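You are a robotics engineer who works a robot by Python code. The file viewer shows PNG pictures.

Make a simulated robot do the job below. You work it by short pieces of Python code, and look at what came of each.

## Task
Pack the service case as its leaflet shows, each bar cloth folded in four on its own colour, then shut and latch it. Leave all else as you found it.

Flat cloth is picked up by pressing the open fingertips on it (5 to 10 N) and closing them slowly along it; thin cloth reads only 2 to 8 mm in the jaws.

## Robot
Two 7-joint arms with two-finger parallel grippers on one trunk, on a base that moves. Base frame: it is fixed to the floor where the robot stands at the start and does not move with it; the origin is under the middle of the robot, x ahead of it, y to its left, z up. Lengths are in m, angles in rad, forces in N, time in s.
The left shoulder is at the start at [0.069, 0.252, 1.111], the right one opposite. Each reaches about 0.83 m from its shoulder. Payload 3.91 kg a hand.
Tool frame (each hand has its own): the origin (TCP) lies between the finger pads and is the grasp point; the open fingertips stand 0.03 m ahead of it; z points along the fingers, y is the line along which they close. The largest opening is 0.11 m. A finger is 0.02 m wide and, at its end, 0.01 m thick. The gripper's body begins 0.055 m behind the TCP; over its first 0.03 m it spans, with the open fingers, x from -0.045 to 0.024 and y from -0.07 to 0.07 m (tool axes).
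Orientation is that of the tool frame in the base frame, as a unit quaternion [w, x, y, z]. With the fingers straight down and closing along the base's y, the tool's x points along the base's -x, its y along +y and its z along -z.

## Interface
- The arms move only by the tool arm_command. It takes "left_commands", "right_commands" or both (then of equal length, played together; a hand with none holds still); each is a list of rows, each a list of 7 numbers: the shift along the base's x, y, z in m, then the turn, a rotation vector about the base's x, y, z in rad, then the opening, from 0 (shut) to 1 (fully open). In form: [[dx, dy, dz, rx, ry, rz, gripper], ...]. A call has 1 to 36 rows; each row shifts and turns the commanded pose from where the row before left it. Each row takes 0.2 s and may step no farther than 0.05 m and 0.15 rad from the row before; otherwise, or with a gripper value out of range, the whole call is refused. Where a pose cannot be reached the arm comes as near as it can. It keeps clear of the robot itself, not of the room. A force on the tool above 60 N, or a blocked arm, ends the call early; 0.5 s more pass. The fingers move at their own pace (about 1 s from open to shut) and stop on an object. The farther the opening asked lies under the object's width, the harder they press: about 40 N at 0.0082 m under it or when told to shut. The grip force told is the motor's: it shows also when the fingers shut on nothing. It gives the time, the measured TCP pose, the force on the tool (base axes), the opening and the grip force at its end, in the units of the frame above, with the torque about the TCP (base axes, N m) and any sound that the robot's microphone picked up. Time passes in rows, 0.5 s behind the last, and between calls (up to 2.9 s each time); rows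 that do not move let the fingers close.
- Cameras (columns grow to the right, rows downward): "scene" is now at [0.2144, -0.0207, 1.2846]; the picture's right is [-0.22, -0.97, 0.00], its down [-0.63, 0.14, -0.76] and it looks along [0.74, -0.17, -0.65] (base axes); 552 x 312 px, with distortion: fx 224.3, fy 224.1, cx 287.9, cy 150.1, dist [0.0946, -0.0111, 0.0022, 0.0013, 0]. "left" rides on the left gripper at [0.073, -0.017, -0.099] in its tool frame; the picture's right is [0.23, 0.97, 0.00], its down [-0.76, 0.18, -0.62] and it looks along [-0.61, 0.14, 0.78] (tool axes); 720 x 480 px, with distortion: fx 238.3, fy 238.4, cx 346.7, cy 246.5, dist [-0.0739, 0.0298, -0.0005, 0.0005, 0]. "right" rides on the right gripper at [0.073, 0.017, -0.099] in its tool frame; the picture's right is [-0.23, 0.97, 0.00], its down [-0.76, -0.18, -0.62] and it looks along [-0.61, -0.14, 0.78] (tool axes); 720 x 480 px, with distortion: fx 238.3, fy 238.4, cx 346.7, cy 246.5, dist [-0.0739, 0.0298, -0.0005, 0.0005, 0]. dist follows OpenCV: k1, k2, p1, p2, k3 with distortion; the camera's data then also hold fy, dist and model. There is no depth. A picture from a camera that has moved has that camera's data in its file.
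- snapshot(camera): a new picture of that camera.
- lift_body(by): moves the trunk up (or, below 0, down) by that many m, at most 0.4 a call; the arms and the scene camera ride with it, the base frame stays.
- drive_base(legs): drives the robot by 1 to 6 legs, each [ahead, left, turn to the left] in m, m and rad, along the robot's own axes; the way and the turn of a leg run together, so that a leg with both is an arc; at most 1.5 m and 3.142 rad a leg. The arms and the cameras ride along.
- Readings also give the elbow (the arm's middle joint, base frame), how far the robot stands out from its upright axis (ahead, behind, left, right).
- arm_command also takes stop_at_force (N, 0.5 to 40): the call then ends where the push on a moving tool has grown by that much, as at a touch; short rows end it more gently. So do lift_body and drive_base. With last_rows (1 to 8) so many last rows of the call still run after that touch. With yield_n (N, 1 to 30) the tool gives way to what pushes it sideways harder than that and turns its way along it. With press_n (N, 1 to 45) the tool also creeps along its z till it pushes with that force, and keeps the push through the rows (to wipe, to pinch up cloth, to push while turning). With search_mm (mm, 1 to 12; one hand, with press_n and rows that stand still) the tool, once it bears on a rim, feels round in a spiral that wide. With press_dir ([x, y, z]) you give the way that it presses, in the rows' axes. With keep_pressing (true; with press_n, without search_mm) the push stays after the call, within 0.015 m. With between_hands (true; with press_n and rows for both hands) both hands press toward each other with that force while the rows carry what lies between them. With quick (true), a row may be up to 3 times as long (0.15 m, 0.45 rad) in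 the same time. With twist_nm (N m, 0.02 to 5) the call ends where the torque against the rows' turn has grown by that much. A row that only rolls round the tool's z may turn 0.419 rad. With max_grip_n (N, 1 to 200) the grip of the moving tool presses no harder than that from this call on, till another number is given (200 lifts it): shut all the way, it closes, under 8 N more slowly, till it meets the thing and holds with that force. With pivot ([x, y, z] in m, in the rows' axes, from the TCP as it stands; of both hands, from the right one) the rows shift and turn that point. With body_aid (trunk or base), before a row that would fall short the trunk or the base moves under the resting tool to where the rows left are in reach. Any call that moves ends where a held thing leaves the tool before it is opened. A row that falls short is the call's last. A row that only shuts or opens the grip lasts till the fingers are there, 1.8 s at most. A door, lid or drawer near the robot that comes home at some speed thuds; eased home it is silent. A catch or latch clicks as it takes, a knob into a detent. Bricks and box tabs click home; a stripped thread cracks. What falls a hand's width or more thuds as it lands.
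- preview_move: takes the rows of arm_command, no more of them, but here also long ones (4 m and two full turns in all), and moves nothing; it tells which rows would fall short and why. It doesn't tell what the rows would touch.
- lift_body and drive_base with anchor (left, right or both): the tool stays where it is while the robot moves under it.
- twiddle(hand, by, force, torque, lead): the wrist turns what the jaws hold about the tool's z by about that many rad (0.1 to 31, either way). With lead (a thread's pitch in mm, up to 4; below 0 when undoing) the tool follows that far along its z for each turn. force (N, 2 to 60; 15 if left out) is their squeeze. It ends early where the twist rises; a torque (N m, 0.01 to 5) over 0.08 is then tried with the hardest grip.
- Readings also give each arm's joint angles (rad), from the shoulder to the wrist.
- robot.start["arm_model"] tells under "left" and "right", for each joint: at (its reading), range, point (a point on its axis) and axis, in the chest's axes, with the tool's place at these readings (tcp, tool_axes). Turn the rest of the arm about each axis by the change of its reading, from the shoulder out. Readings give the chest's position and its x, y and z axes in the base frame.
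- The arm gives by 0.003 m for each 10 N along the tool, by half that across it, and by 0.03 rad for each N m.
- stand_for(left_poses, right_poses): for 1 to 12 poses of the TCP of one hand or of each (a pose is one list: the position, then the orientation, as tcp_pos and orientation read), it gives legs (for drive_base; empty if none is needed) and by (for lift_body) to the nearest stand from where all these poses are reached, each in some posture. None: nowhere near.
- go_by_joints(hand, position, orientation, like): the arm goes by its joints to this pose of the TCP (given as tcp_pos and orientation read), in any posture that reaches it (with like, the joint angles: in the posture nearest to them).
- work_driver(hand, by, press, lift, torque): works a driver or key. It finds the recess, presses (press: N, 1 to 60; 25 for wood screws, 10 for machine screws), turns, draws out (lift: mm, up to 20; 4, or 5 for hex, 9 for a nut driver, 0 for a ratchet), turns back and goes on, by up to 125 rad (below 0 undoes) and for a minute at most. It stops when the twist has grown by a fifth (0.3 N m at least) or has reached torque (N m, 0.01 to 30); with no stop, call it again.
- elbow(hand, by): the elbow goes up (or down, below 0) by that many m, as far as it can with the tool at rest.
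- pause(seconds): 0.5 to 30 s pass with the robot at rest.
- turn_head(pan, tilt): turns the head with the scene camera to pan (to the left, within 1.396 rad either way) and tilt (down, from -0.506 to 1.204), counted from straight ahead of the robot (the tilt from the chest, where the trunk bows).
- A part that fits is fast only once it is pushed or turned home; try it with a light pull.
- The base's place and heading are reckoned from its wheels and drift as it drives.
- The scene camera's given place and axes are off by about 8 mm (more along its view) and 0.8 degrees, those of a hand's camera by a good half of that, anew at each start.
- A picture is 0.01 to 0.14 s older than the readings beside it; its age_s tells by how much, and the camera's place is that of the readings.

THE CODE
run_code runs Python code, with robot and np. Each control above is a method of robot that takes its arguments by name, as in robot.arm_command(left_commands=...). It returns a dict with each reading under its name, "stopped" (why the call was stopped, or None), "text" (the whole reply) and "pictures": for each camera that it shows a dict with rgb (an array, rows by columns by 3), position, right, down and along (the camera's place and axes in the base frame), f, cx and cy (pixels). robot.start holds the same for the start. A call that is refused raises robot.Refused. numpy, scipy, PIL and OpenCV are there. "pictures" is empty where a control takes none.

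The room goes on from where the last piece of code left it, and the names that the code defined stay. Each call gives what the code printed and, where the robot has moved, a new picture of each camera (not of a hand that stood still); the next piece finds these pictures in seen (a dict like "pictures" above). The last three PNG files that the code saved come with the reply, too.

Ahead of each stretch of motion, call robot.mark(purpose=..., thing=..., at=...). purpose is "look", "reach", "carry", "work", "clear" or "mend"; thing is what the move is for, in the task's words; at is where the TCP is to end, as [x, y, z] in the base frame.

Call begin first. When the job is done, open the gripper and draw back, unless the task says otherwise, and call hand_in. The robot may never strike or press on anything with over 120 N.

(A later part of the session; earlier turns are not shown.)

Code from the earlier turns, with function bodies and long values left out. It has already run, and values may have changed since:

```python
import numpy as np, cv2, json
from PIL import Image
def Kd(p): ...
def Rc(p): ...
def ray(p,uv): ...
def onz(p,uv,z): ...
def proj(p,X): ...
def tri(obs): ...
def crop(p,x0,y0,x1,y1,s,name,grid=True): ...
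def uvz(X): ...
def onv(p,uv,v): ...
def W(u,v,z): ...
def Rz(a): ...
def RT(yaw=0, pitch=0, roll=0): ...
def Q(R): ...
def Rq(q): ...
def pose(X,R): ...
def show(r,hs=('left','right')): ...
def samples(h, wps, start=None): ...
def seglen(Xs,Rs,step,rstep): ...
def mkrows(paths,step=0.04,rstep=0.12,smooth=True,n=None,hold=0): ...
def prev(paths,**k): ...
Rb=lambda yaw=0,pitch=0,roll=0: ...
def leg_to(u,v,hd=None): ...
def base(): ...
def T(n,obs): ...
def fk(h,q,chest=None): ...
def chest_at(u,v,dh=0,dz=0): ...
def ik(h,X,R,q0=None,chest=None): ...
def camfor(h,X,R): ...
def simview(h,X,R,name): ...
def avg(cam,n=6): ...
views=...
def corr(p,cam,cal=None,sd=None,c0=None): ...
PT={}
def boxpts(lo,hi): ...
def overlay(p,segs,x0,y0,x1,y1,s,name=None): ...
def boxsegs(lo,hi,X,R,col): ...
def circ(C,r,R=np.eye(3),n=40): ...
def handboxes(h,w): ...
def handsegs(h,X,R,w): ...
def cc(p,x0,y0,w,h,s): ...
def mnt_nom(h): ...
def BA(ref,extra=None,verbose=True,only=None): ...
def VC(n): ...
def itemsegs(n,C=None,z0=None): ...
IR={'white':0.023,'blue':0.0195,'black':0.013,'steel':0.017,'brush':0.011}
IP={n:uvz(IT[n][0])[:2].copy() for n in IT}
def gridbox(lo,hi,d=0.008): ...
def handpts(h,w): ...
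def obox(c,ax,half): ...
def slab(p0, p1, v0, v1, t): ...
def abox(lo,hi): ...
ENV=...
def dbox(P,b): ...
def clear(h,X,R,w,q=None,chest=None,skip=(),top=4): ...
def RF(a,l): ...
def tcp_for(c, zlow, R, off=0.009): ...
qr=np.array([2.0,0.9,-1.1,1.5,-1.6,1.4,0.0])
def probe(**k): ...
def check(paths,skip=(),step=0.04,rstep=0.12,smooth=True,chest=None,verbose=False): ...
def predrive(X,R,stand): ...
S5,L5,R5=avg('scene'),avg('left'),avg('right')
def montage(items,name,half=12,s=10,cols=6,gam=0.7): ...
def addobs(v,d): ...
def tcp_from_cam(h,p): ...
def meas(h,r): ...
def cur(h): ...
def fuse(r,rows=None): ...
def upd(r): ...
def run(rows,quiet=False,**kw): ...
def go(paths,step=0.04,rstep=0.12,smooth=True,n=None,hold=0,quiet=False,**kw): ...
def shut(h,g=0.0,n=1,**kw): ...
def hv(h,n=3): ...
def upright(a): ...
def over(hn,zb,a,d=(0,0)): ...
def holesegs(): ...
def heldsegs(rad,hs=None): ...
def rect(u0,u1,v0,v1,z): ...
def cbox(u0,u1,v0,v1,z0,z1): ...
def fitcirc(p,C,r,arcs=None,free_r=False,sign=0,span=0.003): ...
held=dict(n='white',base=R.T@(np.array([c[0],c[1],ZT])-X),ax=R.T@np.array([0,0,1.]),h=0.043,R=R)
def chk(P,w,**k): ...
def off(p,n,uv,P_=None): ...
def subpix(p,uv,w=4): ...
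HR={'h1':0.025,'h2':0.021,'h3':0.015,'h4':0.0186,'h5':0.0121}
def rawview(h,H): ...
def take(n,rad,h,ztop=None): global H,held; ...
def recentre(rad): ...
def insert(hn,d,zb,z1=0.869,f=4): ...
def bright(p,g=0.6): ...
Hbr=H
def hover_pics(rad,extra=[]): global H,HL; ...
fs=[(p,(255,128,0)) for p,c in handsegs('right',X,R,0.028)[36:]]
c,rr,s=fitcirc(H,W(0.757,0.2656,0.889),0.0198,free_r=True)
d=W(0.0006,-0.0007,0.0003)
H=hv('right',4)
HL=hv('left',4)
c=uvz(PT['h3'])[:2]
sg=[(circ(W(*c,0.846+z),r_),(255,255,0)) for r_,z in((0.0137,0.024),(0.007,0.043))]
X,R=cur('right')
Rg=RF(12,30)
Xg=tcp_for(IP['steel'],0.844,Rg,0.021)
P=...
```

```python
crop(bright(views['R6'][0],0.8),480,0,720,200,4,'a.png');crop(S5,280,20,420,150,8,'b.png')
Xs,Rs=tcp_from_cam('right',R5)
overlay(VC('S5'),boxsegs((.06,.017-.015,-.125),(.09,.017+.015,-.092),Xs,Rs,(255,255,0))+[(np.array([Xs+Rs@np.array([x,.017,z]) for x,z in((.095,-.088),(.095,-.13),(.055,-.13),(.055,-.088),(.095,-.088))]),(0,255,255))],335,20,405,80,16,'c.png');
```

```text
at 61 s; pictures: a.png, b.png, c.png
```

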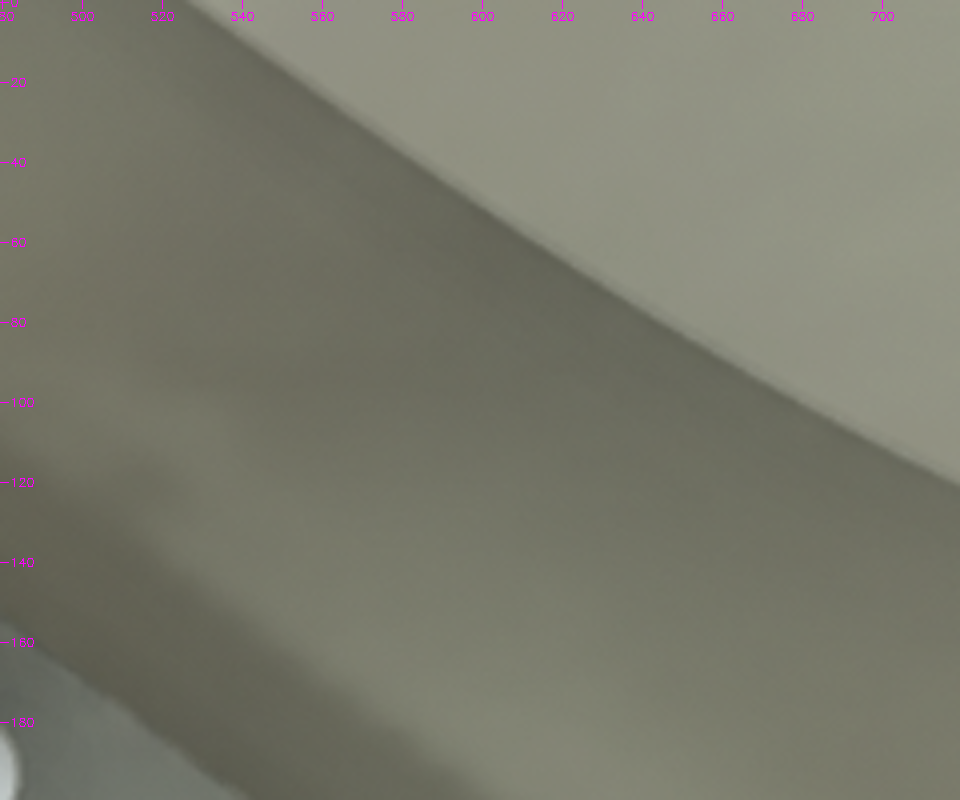

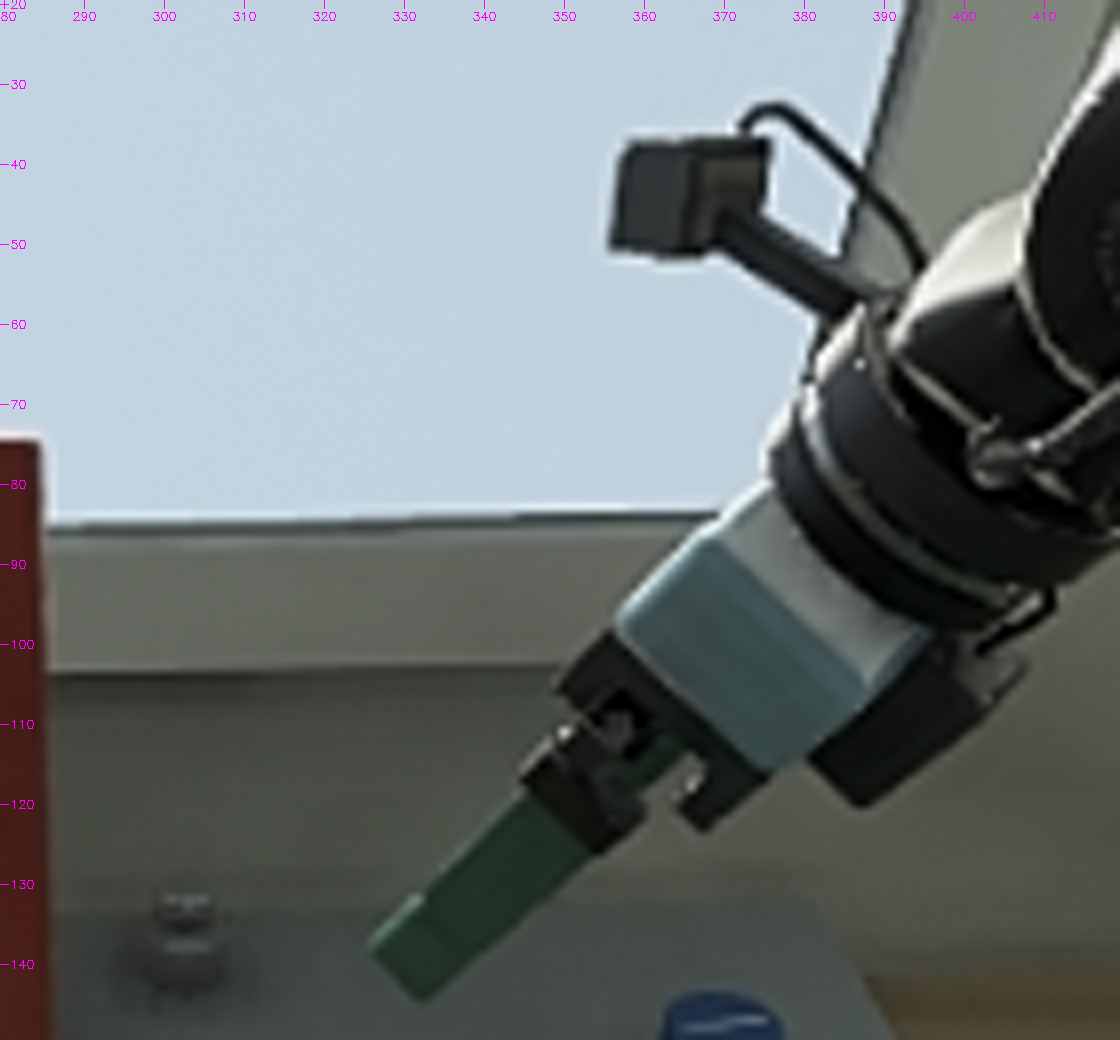

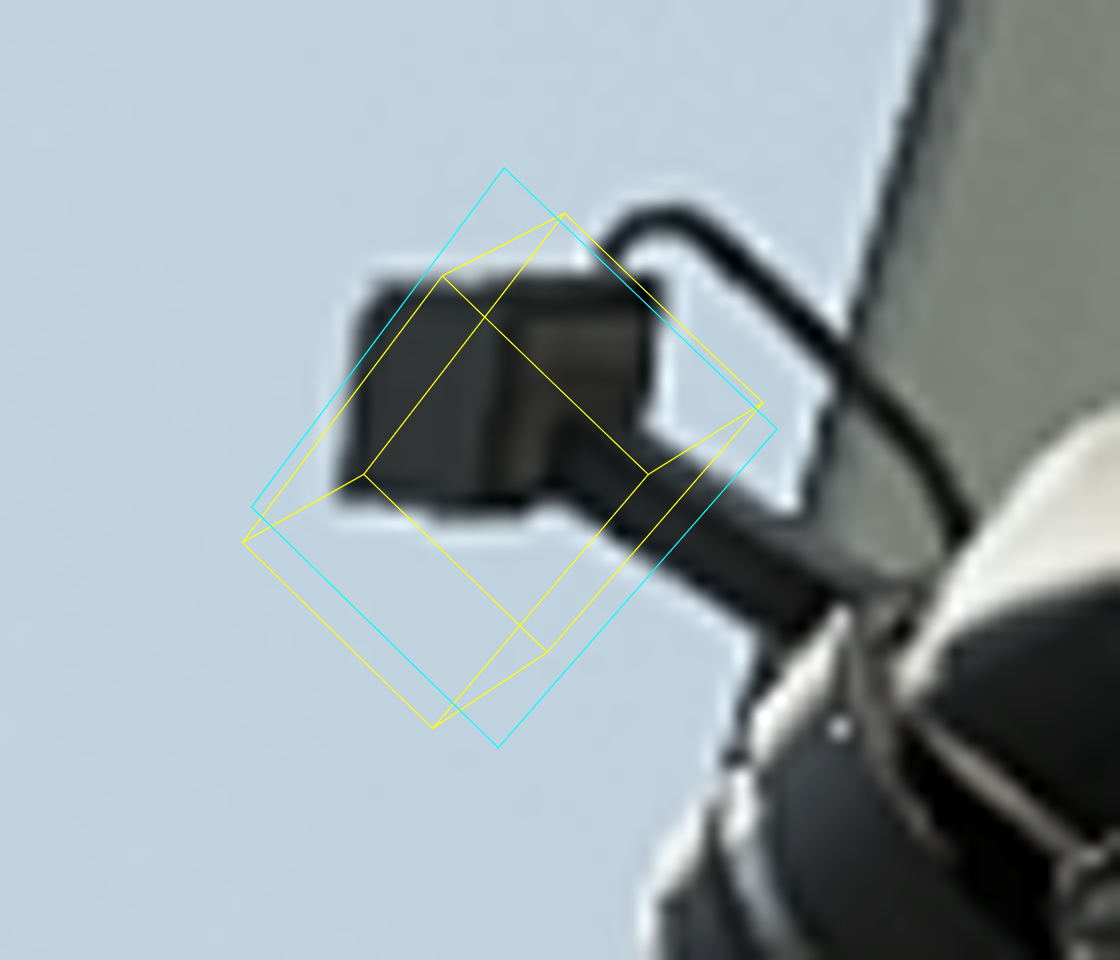

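```python
def uzline(obs):
    A=[];b=[]
    for p,uv in obs:
        o,d=ray(p,uv);o=uvz(o);d=uvz(d);n=np.array([d[2],-d[0]]);n/=np.linalg.norm(n);A.append(n);b.append(n@o[[0,2]])
    return np.linalg.lstsq(np.array(A),np.array(b),rcond=None)[0]
e=uzline([(VC('S5'),(310,103.3)),(VC('R6'),(600,51)),(VC('R6'),(680,100))]);print('frame lower edge u,z',e)
print('table back edge',uvz(onz(VC('R6'),(500,169),0.84)))
if e[0]>1.288:
    ENV['sill']=abox((e[0]-0.003,-0.35,0.93),(1.4,0.9,2));ENV['wall']=abox((e[0],-1.5,0),(1.4,1.2,2))
    robot.mark(purpose='reach',thing='steel weight',at=Xg.tolist())
    r=go(P,step=0.04)
    H=hv('right',5)
    c,rr,s=fitcirc(H,W(*IP['steel'],0.878),0.0115,free_r=True,span=0.003);print('top',uvz(c),rr,s)
    c2,rr2,s=fitcirc(H,W(*IP['steel'],0.859),0.0173,free_r=True,span=0.003);print('body',uvz(c2),rr2,s)
    overlay(bright(H),[(circ(c,rr),(255,255,0)),(circ(c2,rr2),(0,255,255))],290,115,400,215,10,'a.png');
```

```text
frame lower edge u,z [1.2849 0.9487]
table back edge [ 1.2768 -0.0423  0.84  ]
at 61 s; pictures: none, as the robot has not moved
```

```python
ENV['sill']=abox((1.284,-0.35,0.945),(1.4,0.9,2));ENV['wall']=abox((1.292,-1.5,0),(1.4,1.2,2))
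X,R=cur('right')
Rg=RF(10,32);Xg=tcp_for(IP['steel'],0.844,Rg,0.019)
print(clear('right',Xg,Rg,0.052,skip=('steel',)))
P={'right':[(X+W(0.006,-0.01,0.05),R,0.30),(W(0.80,0.04,0.975),RF(100,26),0.4),(W(0.92,-0.10,0.975),RF(68,28),0.48),(W(1.09,-0.09,0.965),RF(30,31),0.48),(Xg-0.06*Rg[:,2],Rg,0.48)]}
r=prev(P)
if 'every row' in r['text']:
    robot.mark(purpose='reach',thing='steel weight',at=Xg.tolist())
    r=go(P,step=0.04)
    H=hv('right',5)
    c,rr,s=fitcirc(H,W(*IP['steel'],0.878),0.0115,free_r=True,span=0.003);print('top',uvz(c),rr,s)
    c2,rr2,s=fitcirc(H,W(*IP['steel'],0.859),0.0173,free_r=True,span=0.003);print('body',uvz(c2),rr2,s)
    overlay(bright(H),[(circ(c,rr),(255,255,0)),(circ(c2,rr2),(0,255,255))],290,115,400,215,10,'a.png');
```

```text
[(0.003, 'fing', 'table'), (0.015, 'cam', 'sill'), (0.023, 'cam', 'wall'), (0.033, 'fing', 'wall')]
rows 19
every row is in reach
t 65.1 stopped: None
right uvz [ 1.1966 -0.0284  0.9267] z-ax [ 0.5148  0.0924 -0.8523] y-ax [ 0.1788 -0.9839  0.0013] F [ 1.1 -0.1 -0.8] T [-0.01 -0.   -0.01] w 0.0526 gf 0.2
   q [1.78, 0.422, -1.1, 1.197, -2.304, 1.354, 0.691] elbow [ 0.8813 -0.2596  1.035 ]
  > right joints allow a turn about the tool's z of: [2.618, -3.84]
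   est right [ 1.1972 -0.0285  0.9259] meanF 
top [ 1.2369 -0.0202  0.878 ] 0.011008144263037511 7.8716002521416755
body [ 1.2363 -0.0203  0.859 ] 0.017151396314748598 6.126499363838112
at 65 s; pictures: scene, right, a.png
```

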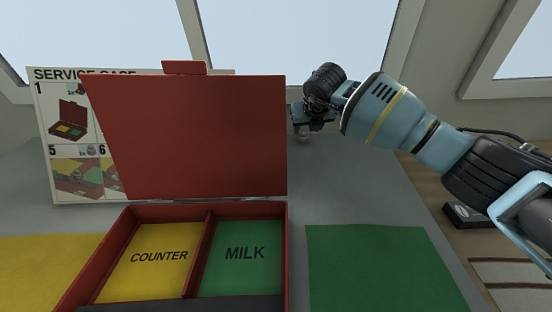

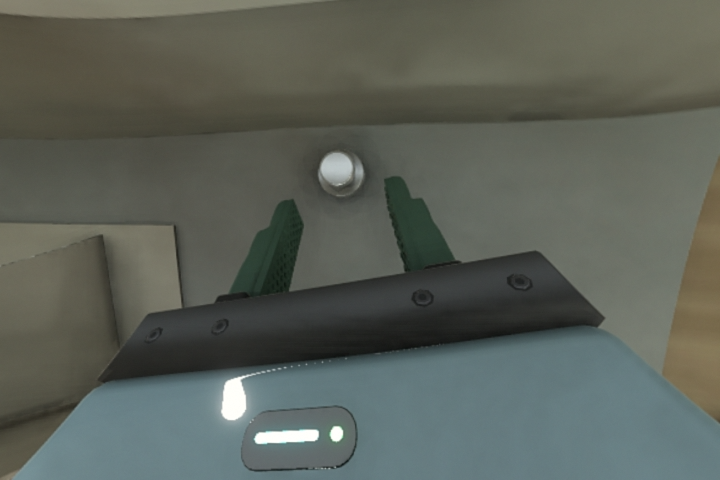

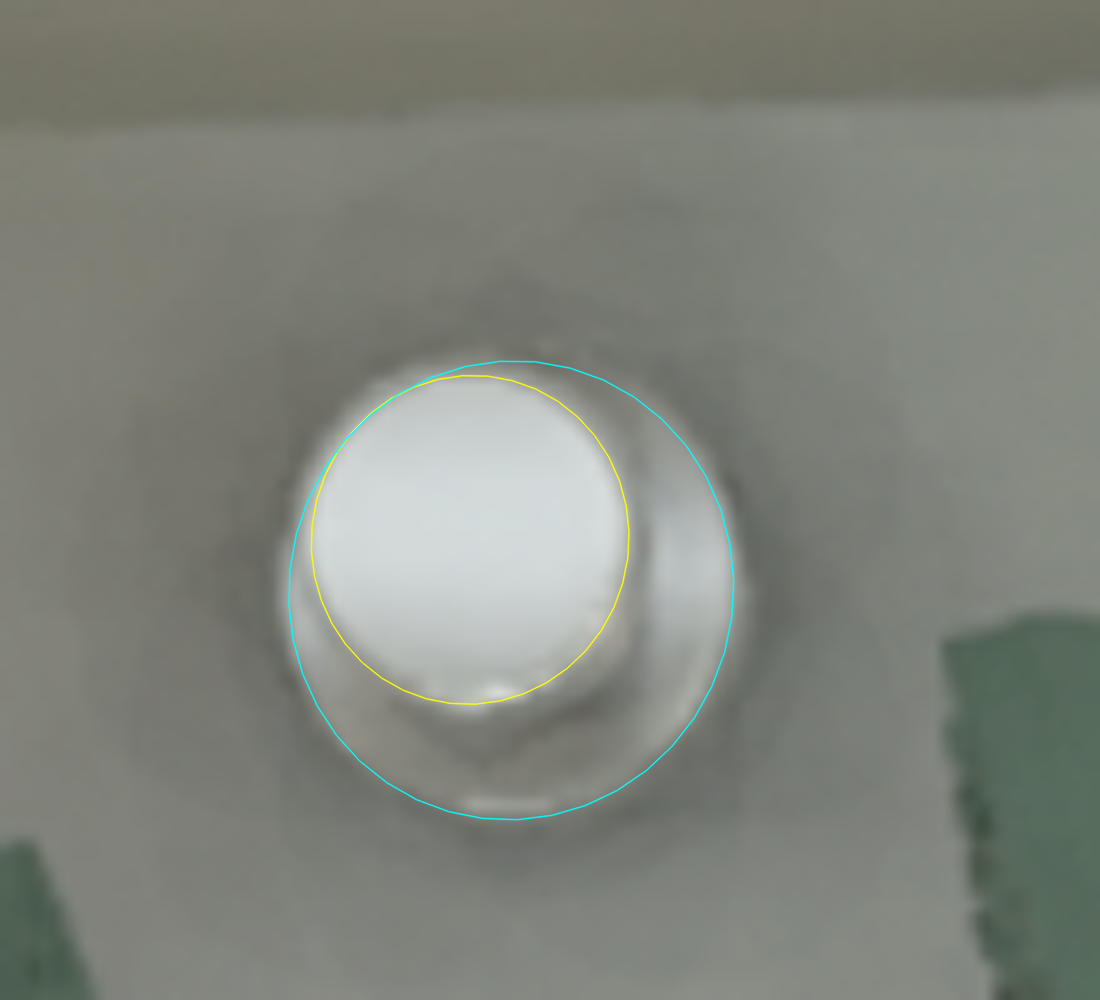

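```python
IP['steel']=uvz((c+c2)/2)[:2]
Xg=tcp_for(IP['steel'],0.8445,Rg,0.019)
r=go({'right':[(Xg,Rg,0.47)]},step=0.012,stop_at_force=5)
if not r['stopped']:
    r=shut('right',0.0,max_grip_n=40)
    take('steel',0.011,0.038);Ha=H
    X,R=cur('right')
    robot.mark(purpose='carry',thing='steel weight',at=over('h4',0.861,122)[0].tolist())
    r=go({'right':[(X+W(-0.012,-0.002,0.014),R)]},step=0.01,hold=3)
    H=hv('right');recentre(0.011)
    Image.fromarray(np.hstack([overlay(bright(Ha),[],290,150,400,270,7),overlay(bright(H),heldsegs(0,[(0.0173,0.019),(0.011,0.038)]),290,150,400,270,7)])).save('a.png')
```

```text
t 67.9 stopped: None
right uvz [ 1.2288 -0.0205  0.8742] z-ax [ 0.5188  0.092  -0.8499] y-ax [ 0.1801 -0.9836  0.0034] F [ 0.1 -0.4  0.6] T [ 0.02  0.05 -0.01] w 0.0526 gf 0.1
   q [1.758, 0.311, -1.121, 0.923, -2.321, 1.185, 0.59] elbow [ 0.8823 -0.2238  1.0225]
  > right joints allow a turn about the tool's z of: [2.618, -3.665]
   est right [ 1.2289 -0.0216  0.8747] meanF 
t 68.7 stopped: None
right uvz [ 1.2283 -0.0204  0.874 ] z-ax [ 0.5251  0.088  -0.8465] y-ax [ 0.1733 -0.9849  0.0051] F [ 0.  -0.3  0.8] T [ 0.   -0.03 -0.02] w 0.0335 gf 39.6
   q [1.754, 0.314, -1.124, 0.937, -2.335, 1.185, 0.611] elbow [ 0.8814 -0.2242  1.0245]
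  > right joints allow a turn about the tool's z of: [2.618, -3.665]
   est right [ 1.2285 -0.0212  0.8744] meanF [0.1 0.1 0.1]
top [ 1.2357 -0.0195  0.878 ] 0.011222794971937991 9.070051747330403
[-0.0119 -0.0006  0.0331]
t 69.8 stopped: None
right uvz [ 1.2164 -0.024   0.8893] z-ax [ 0.5236  0.0865 -0.8476] y-ax [ 0.1695 -0.9855  0.0042] F [-0.6 -0.  -0.7] T [0.   0.02 0.01] w 0.0335 gf 39.7
   q [1.754, 0.358, -1.119, 1.042, -2.334, 1.241, 0.651] elbow [ 0.8823 -0.2352  1.0252]
  > right joints allow a turn about the tool's z of: [2.618, -3.84]
   est right [ 1.2168 -0.0236  0.8884] meanF [ 0.   0.1 -0.8]
in hand [ 0.1105 -0.0818  0.    ] 8.922638212595839
at 70 s; pictures: scene, right, a.png
```

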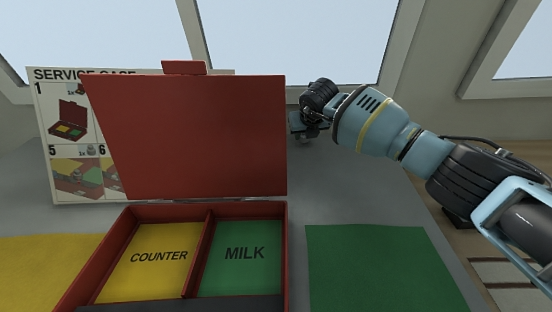

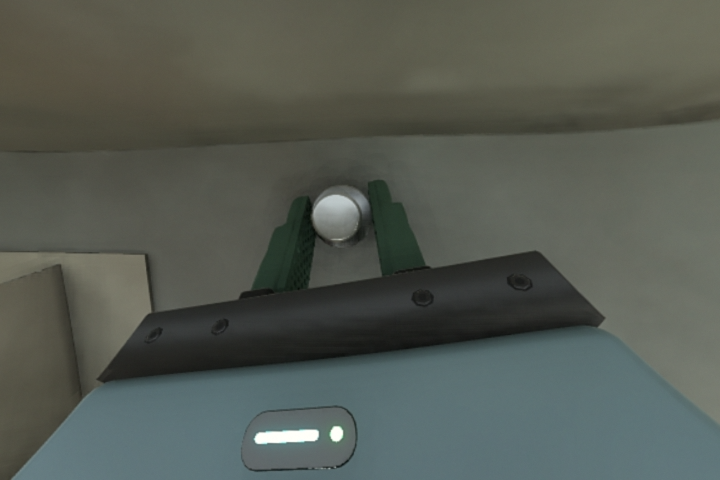

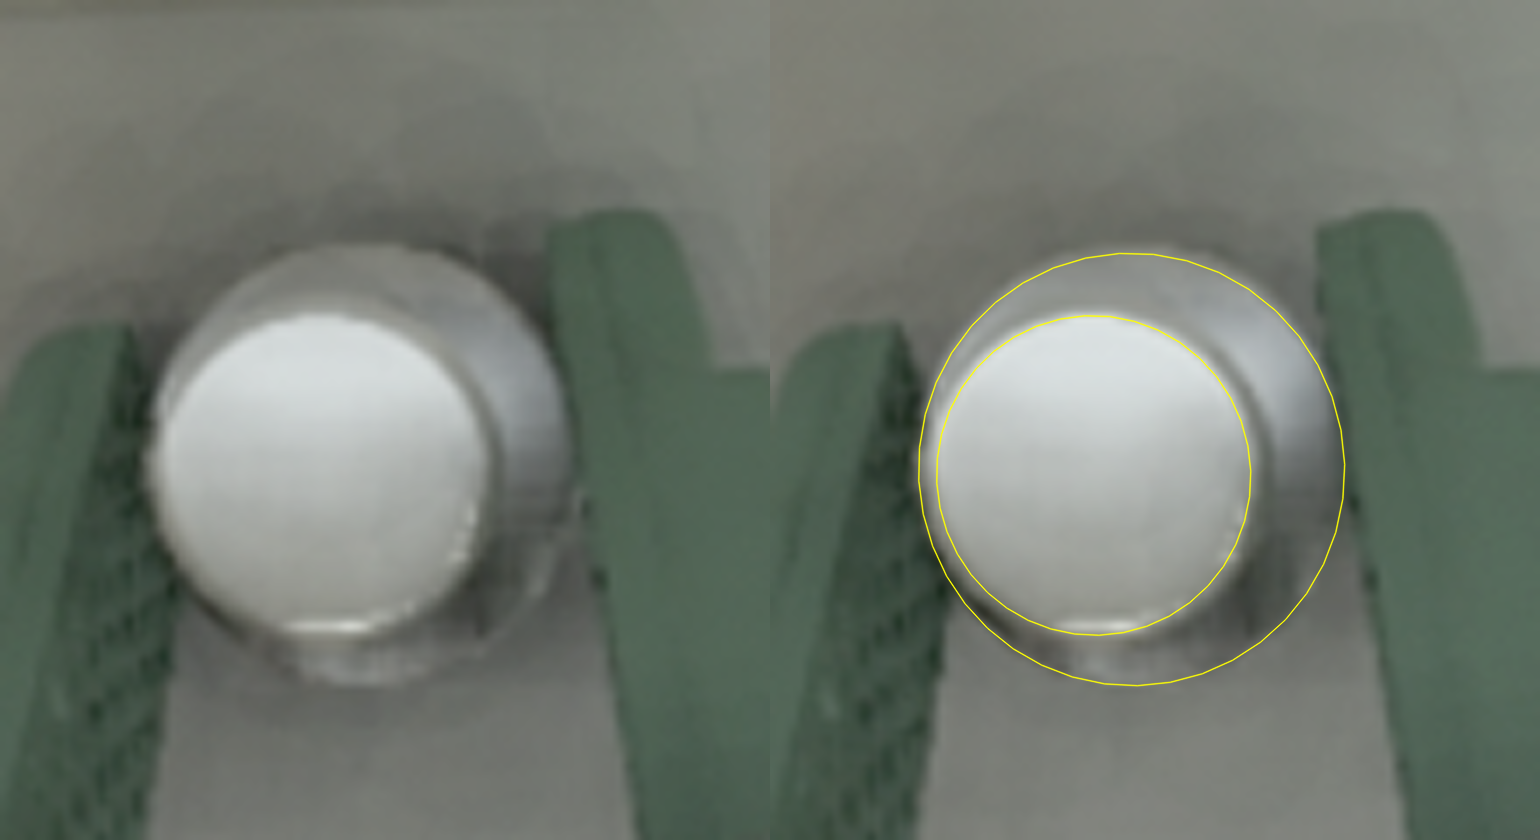

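```python
held['h']=0.019;recentre(0.0176)
X,R=cur('right');A=124
Xh,Rh=over('h4',0.878,A)
P={'right':[(W(1.09,-0.085,0.905),upright(32)),(W(0.92,-0.09,0.935),upright(70)),(W(0.79,0.0,0.952),upright(105)),(Xh+W(0.004,-0.018,0.032),Rh),(Xh,Rh)]}
chk(P,0.034,skip=('steel',));r=prev(P)
if 'every row' in r['text']:
    r=go(P,step=0.033,rstep=0.1,hold=1)
    hover_pics(0.0175)
```

```text
in hand [ 0.0863 -0.4327  0.    ] 5.569326879257199
right 19 rows; ik err 0.0 q [ 1.65  0.35 -1.28  2.1  -1.69  1.35 -0.31] [(0.009, 'fing', 'cF', 18), (0.017, 'fing', 'foam', 18), (0.021, 'fing', 'table', 0), (0.023, 'fing', 'cR', 15), (0.049, 'fing', 'black', 17)]
rows 19
every row is in reach
t 74.7 stopped: None
right uvz [0.7588 0.1407 0.9107] z-ax [-0.303   0.4377 -0.8465] y-ax [ 0.8227  0.5685 -0.0005] F [ 0.1  0.1 -0.7] T [ 0.01 -0.02  0.  ] w 0.0335 gf 40.1
   q [1.637, 0.34, -1.271, 2.094, -1.691, 1.358, -0.323] elbow [ 0.8678 -0.235   0.9841]
  > right joints allow a turn about the tool's z of: [3.316, -2.618]
   est right [0.7588 0.1408 0.9116] meanF
at 75 s; pictures: scene, right, a.png
```

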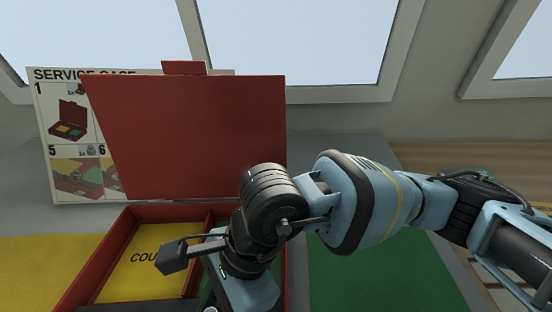

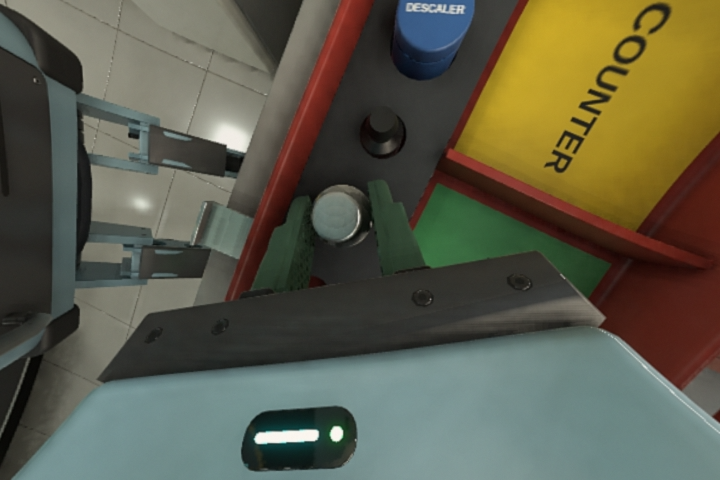

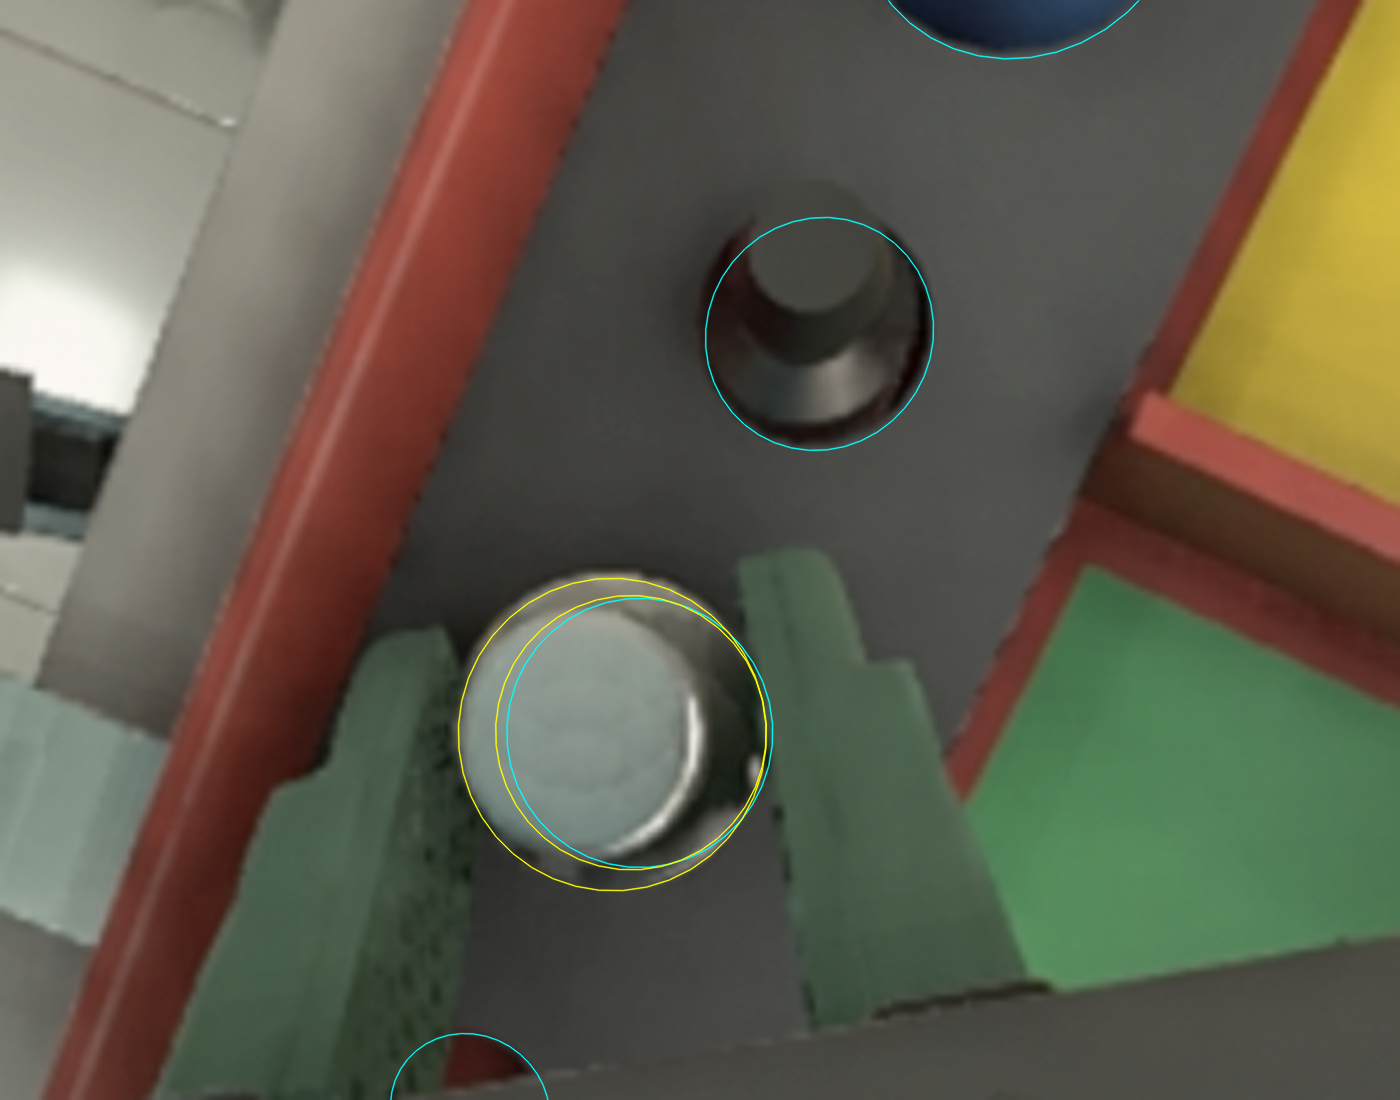

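```python
c,rr,s=fitcirc(H,PT['h3'],HR['h3'],span=0.002,sign=-1);d=uvz(c-PT['h3']);print('h3',d*1000,s)
recentre(0.0176)
X,R=cur('right');b=X+R@held['base'];d=d[:2]*0.8
Xa=X+(np.array([PT['h4'][0],PT['h4'][1],0.868])+W(d[0],d[1],0)-b);print(uvz(Xa-X)*1000)
go({'right':[(Xa,R)]},step=0.012,quiet=True,hold=1)
H=hv('right',4)
c,rr,s=fitcirc(H,PT['h3'],HR['h3'],span=0.002,sign=-1);d=uvz(c-PT['h3']);print('h3',d*1000,s)
X,R=cur('right');print('base-hole',uvz(X+R@held['base']-PT['h4'])*1000)
overlay(bright(H,0.75),holesegs()+heldsegs(0.0175),260,90,440,290,6,'a.png');
```

```text
h3 [-0.5786  0.7118  0.    ] 5.264494494998549
in hand [-0.0073  0.5648  0.    ] 6.562443794344672
[-0.6264 -0.2696 -9.2555]
h3 [-0.4068  0.2216  0.    ] 5.619522535528956
base-hole [0.0344 1.0045 3.198 ]
at 76 s; pictures: scene, right, a.png
```

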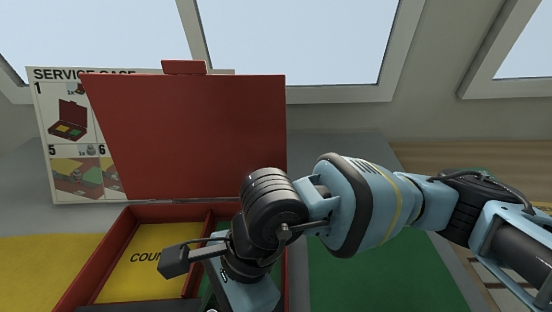

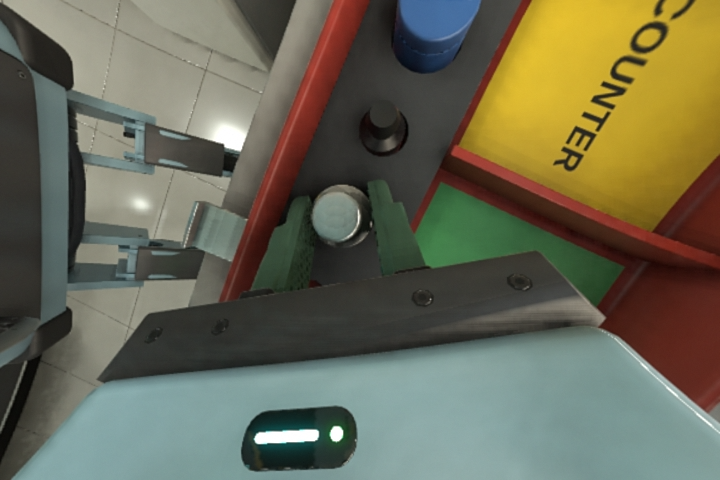

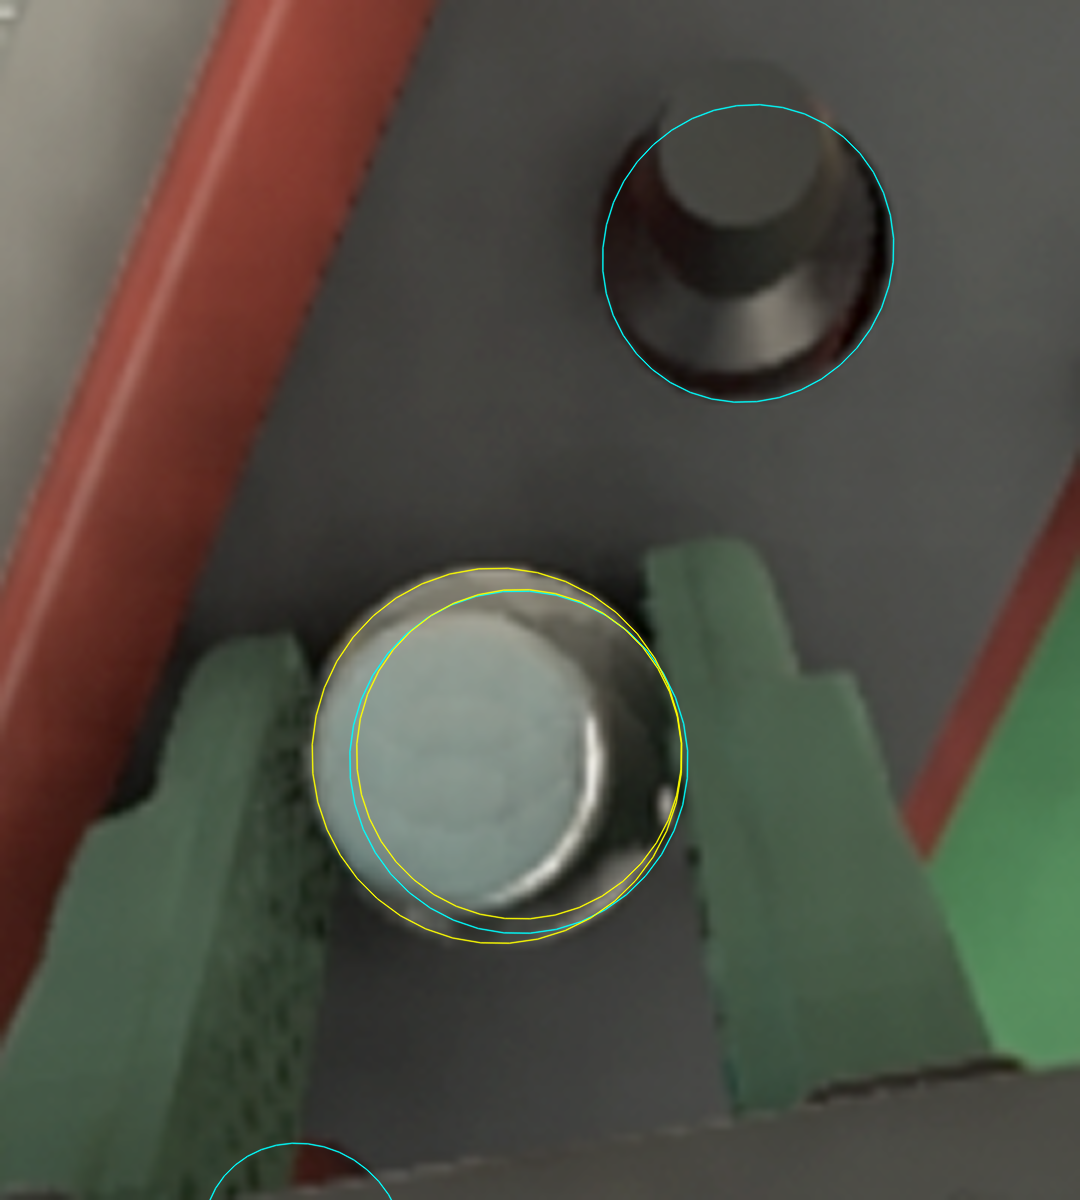

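```python
rows=[[*W(-0.00035,-0.0008,-0.0012),0,0,0,0],[0,0,-0.002,0,0,0,0],[0,0,-0.0015,0,0,0,0],[0,0,-0.001,0,0,0,0]]
r=run({'right':rows},stop_at_force=3)
X,R=cur('right');b=uvz(X+R@held['base']-PT['h4']);print('base-hole',b*1000,'lowest tip',(X+R@np.array([-.01,0,.03]))[2])
```

```text
t 76.6 stopped: None
right uvz [0.7569 0.1397 0.8977] z-ax [-0.303   0.4377 -0.8465] y-ax [ 0.8227  0.5685 -0.0005] F [-0.6 -0.3 -0.8] T [-0.03 -0.   -0.02] w 0.0335 gf 40.0
   q [1.628, 0.351, -1.306, 2.094, -1.712, 1.325, -0.33] elbow [ 0.8668 -0.2358  0.979 ]
  > right joints allow a turn about the tool's z of: [3.491, -2.618]
   est right [0.7577 0.1403 0.8967] meanF 
base-hole [-1.0567  0.3651 -2.0351] lowest tip 0.866027812989776
at 77 s; pictures: scene, right
```

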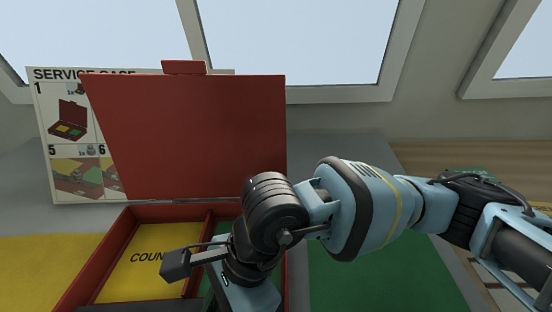

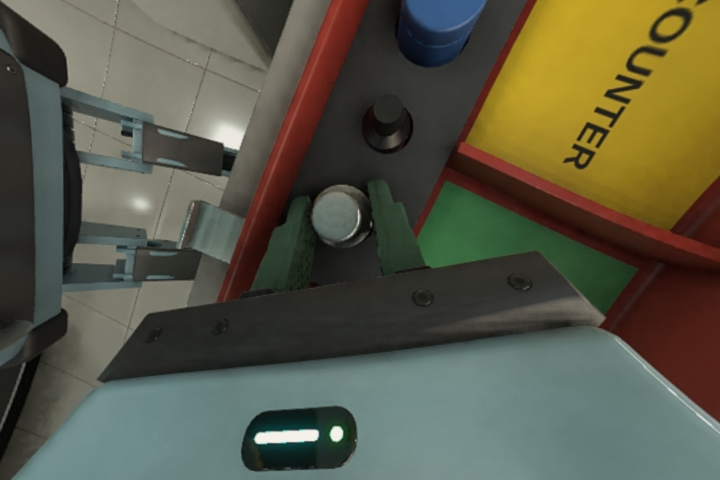

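```python
H=hv('right',4)
c,rr,s=fitcirc(H,PT['h3'],HR['h3'],span=0.002,sign=-1);d=uvz(c-PT['h3']);print('h3',d*1000,s,'net',(b-d)[:2]*1000)
if np.linalg.norm((b-d)[:2])<0.0011:
    robot.mark(purpose='clear',thing='steel weight',at=(cur('right')[0]+[0,0,0.05]).tolist())
    r=shut('right',0.365)
    H=hv('right',4);HL=hv('left',4)
    c=uvz(PT['h4'])[:2]
    sg=[(circ(W(*c,0.846+z),r_),(255,255,0)) for r_,z in((0.0175,0.019),(0.011,0.038))]
    Image.fromarray(np.hstack([overlay(bright(H,0.6),sg,290,160,400,270,8)[:880,:],overlay(bright(HL,0.5),sg,235,205,290,285,11)])).save('a.png')
```

```text
h3 [0.1897 0.6311 0.    ] 5.621964196052953 net [-1.2464 -0.2659]
at 77 s; pictures: none, as the robot has not moved
```

```python
r=run({'right':[[*W(0.0009,0.0002,0),0,0,0,0],[0,0,0,0,0,0,0],[0,0,0,0,0,0,0.365]]})
robot.mark(purpose='clear',thing='steel weight',at=(cur('right')[0]+[0,0,0.05]).tolist())
H=hv('right',4);HL=hv('left',4)
c=uvz(PT['h4'])[:2]
sg=[(circ(W(*c,0.846+z),r_),(255,255,0)) for r_,z in((0.0175,0.019),(0.011,0.038))]
Image.fromarray(np.hstack([overlay(bright(H,0.6),sg,290,160,400,270,8)[:880,:],overlay(bright(HL,0.5),sg,235,205,290,285,11)])).save('a.png')
```

```text
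t 77.4 stopped: None
right uvz [0.7583 0.1395 0.8963] z-ax [-0.303   0.4377 -0.8465] y-ax [ 0.8227  0.5685 -0.0005] F [-0.7  0.7 -0.3] T [-0.03 -0.04  0.03] w 0.0409 gf 0.1
   q [1.628, 0.353, -1.306, 2.091, -1.712, 1.325, -0.333] elbow [ 0.8668 -0.2358  0.979 ]
  > right joints allow a turn about the tool's z of: [3.491, -2.618]
   est right [0.7584 0.1401 0.8964] meanF [-0.4 -0.1 -0.1]
at 77 s; pictures: scene, right, a.png
```

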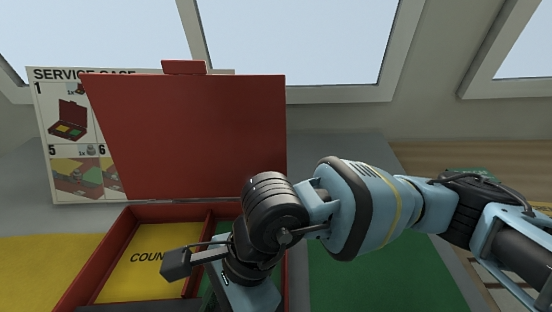

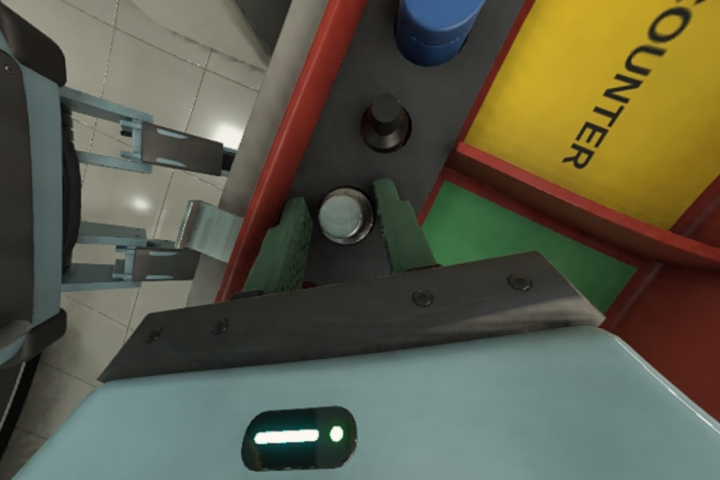

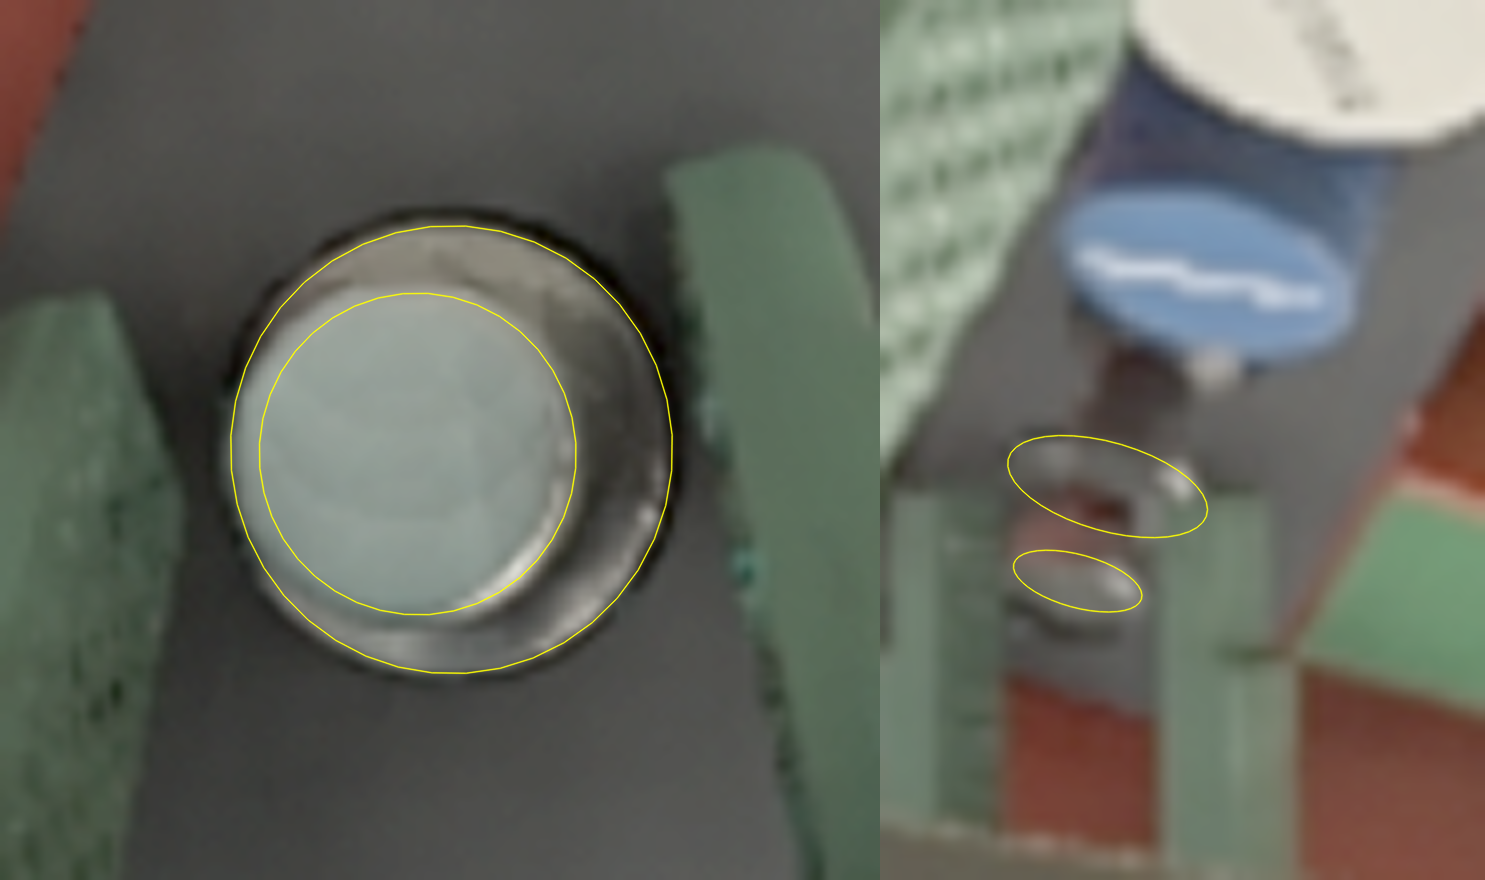

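```python
IP['steel']=uvz(PT['h4'])[:2]
c,rr,s=fitcirc(Hbr,W(*IP['brush'],0.879),0.0085,free_r=True);print(uvz(c),rr,s)
prof=[(0.011,0),(0.0095,0.015),(0.0095,0.02),(0.007,0.028),(0.0083,0.039)]
overlay(bright(Hbr),[(circ(W(*IP['brush'],0.84+z),r_),(255,255,0)) for r_,z in prof]+[(np.linspace(W(0.968,0.038,0.902),W(1.033,0.037,1.14),20),(0,255,255)),(np.linspace(W(0.968,0.038,0.902),W(0.972,0.365,0.902),20),(0,255,255))],0,60,280,370,4,'a.png')
for a in(115,125,135,145):
  for l in(36,42,48):
    R=RF(a,l);X=tcp_for(IP['brush'],0.852,R,0.012);q,e1,e2=ik('right',X,R,qr);print(a,l,q.round(2),round(e1,4),clear('right',X,R,0.036,q,skip=('brush','table'),top=3))
for a in(80,90,100):
  for l in(36,42,48):
    R=RF(a,l);X=tcp_for(uvz(PT['h5']),0.867,R,0.012);q,e1,e2=ik('right',X,R,qr);print(a,l,q.round(2),round(e1,4),uvz(fk('right',q)[2][3]).round(2),clear('right',X,R,0.026,q,skip=('brush','foam'),top=3))
```

```text
[1.033  0.1094 0.879 ] 0.008360981406670234 5.645650025405779
115 36 [ 1.72  0.33 -1.15  1.13 -1.44  1.4  -1.12] 0.0 [(0.008, 'body', 'lid'), (0.021, 'fing', 'prop'), (0.024, 'cam', 'lid')]
115 42 [ 1.68  0.34 -1.09  1.11 -1.39  1.39 -1.18] 0.0 [(0.012, 'body', 'lid'), (0.023, 'fing', 'prop'), (0.027, 'fing', 'leaf')]
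115 48 [ 1.63  0.34 -1.02  1.08 -1.34  1.39 -1.24] 0.0 [(0.016, 'body', 'lid'), (0.023, 'fing', 'prop'), (0.027, 'fing', 'leaf')]
125 36 [ 1.75  0.25 -1.13  0.97 -1.42  1.52 -1.34] 0.0 [(0.017, 'body', 'lid'), (0.019, 'fing', 'prop'), (0.023, 'cam', 'lid')]
125 42 [ 1.72  0.24 -1.07  0.92 -1.37  1.54 -1.4 ] 0.0 [(0.02, 'fing', 'prop'), (0.022, 'body', 'lid'), (0.024, 'fing', 'leaf')]
125 48 [ 1.68  0.23 -1.01  0.86 -1.32  1.56 -1.46] 0.0 [(0.02, 'fing', 'prop'), (0.023, 'fing', 'leaf'), (0.027, 'body', 'lid')]
135 36 [ 1.79  0.15 -1.13  0.78 -1.42  1.64 -1.56] 0.0 [(0.017, 'fing', 'prop'), (0.021, 'fing', 'leaf'), (0.022, 'cam', 'lid')]
135 42 [ 1.77  0.13 -1.07  0.68 -1.38  1.68 -1.63] 0.0 [(0.018, 'fing', 'prop'), (0.02, 'fing', 'leaf'), (0.028, 'cam', 'leaf')]
135 48 [ 1.77  0.09 -1.01  0.55 -1.35  1.72 -1.72] 0.0 [(0.018, 'fing', 'prop'), (0.02, 'fing', 'leaf'), (0.031, 'cam', 'leaf')]
145 36 [ 1.84  0.02 -1.13  0.52 -1.46  1.76 -1.82] 0.0 [(0.008, 'fore', 'lid'), (0.015, 'fing', 'prop'), (0.017, 'fing', 'leaf')]
145 42 [ 1.89 -0.1  -1.1   0.19 -1.42  1.82 -2.01] 0.0011 [(0.003, 'fore', 'lid'), (0.015, 'fing', 'prop'), (0.016, 'fing', 'leaf')]
145 48 [ 1.9  -0.07 -1.41  0.19 -1.03  1.8  -2.03] 0.0072 [(0.015, 'fing', 'prop'), (0.015, 'fore', 'lid'), (0.016, 'fing', 'leaf')]
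80 36 [ 1.02  0.33 -0.88  2.51 -2.39  1.78  0.25] 0.0027 [ 0.75 -0.26  0.84] [(-0.069, 'upper', 'table'), (-0.059, 'fore', 'table'), (0.006, 'fing', 'cR')]
80 42 [ 0.59 -0.08 -0.52  2.51 -2.68  2.01 -0.35] 0.0097 [ 0.6  -0.16  0.78] [(-0.047, 'fore', 'table'), (-0.025, 'upper', 'table'), (0.003, 'fing', 'cR')]
80 48 [ 0.4  -0.32 -0.36  2.51 -2.77  2.01 -0.71] 0.0147 [ 0.53 -0.1   0.8 ] [(-0.009, 'fore', 'table'), (0.001, 'fing', 'cR'), (0.006, 'fing', 'cF')]
90 36 [ 1.56  0.61 -1.34  2.48 -2.13  1.27  0.41] 0.0 [ 0.84 -0.32  0.98] [(0.01, 'fing', 'cR'), (0.011, 'fing', 'cF'), (0.026, 'fing', 'table')]
90 42 [ 1.48  0.68 -1.3   2.51 -2.2   1.16  0.35] 0.0 [ 0.83 -0.35  0.96] [(0.006, 'fing', 'cR'), (0.011, 'fing', 'cF'), (0.026, 'fing', 'table')]
90 48 [ 1.11  0.64 -0.99  2.51 -2.23  1.24  0.12] 0.0011 [ 0.77 -0.35  0.89] [(-0.022, 'upper', 'table'), (-0.012, 'fore', 'table'), (0.002, 'fing', 'cR')]
100 36 [ 1.61  0.64 -1.35  2.42 -1.97  1.18  0.17] 0.0 [ 0.85 -0.33  0.99] [(0.006, 'fing', 'cR'), (0.011, 'fing', 'cF'), (0.026, 'fing', 'table')]
100 42 [ 1.54  0.7  -1.32  2.44 -2.    1.07  0.11] 0.0 [ 0.83 -0.35  0.98] [(0.002, 'fing', 'cR'), (0.011, 'fing', 'cF'), (0.026, 'fing', 'table')]
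100 48 [ 1.46  0.76 -1.3   2.44 -2.01  0.95  0.04] 0.0 [ 0.82 -0.37  0.97] [(-0.0, 'fing', 'cR'), (0.012, 'fing', 'cF'), (0.024, 'body', 'cR')]
at 77 s; pictures: a.png
```

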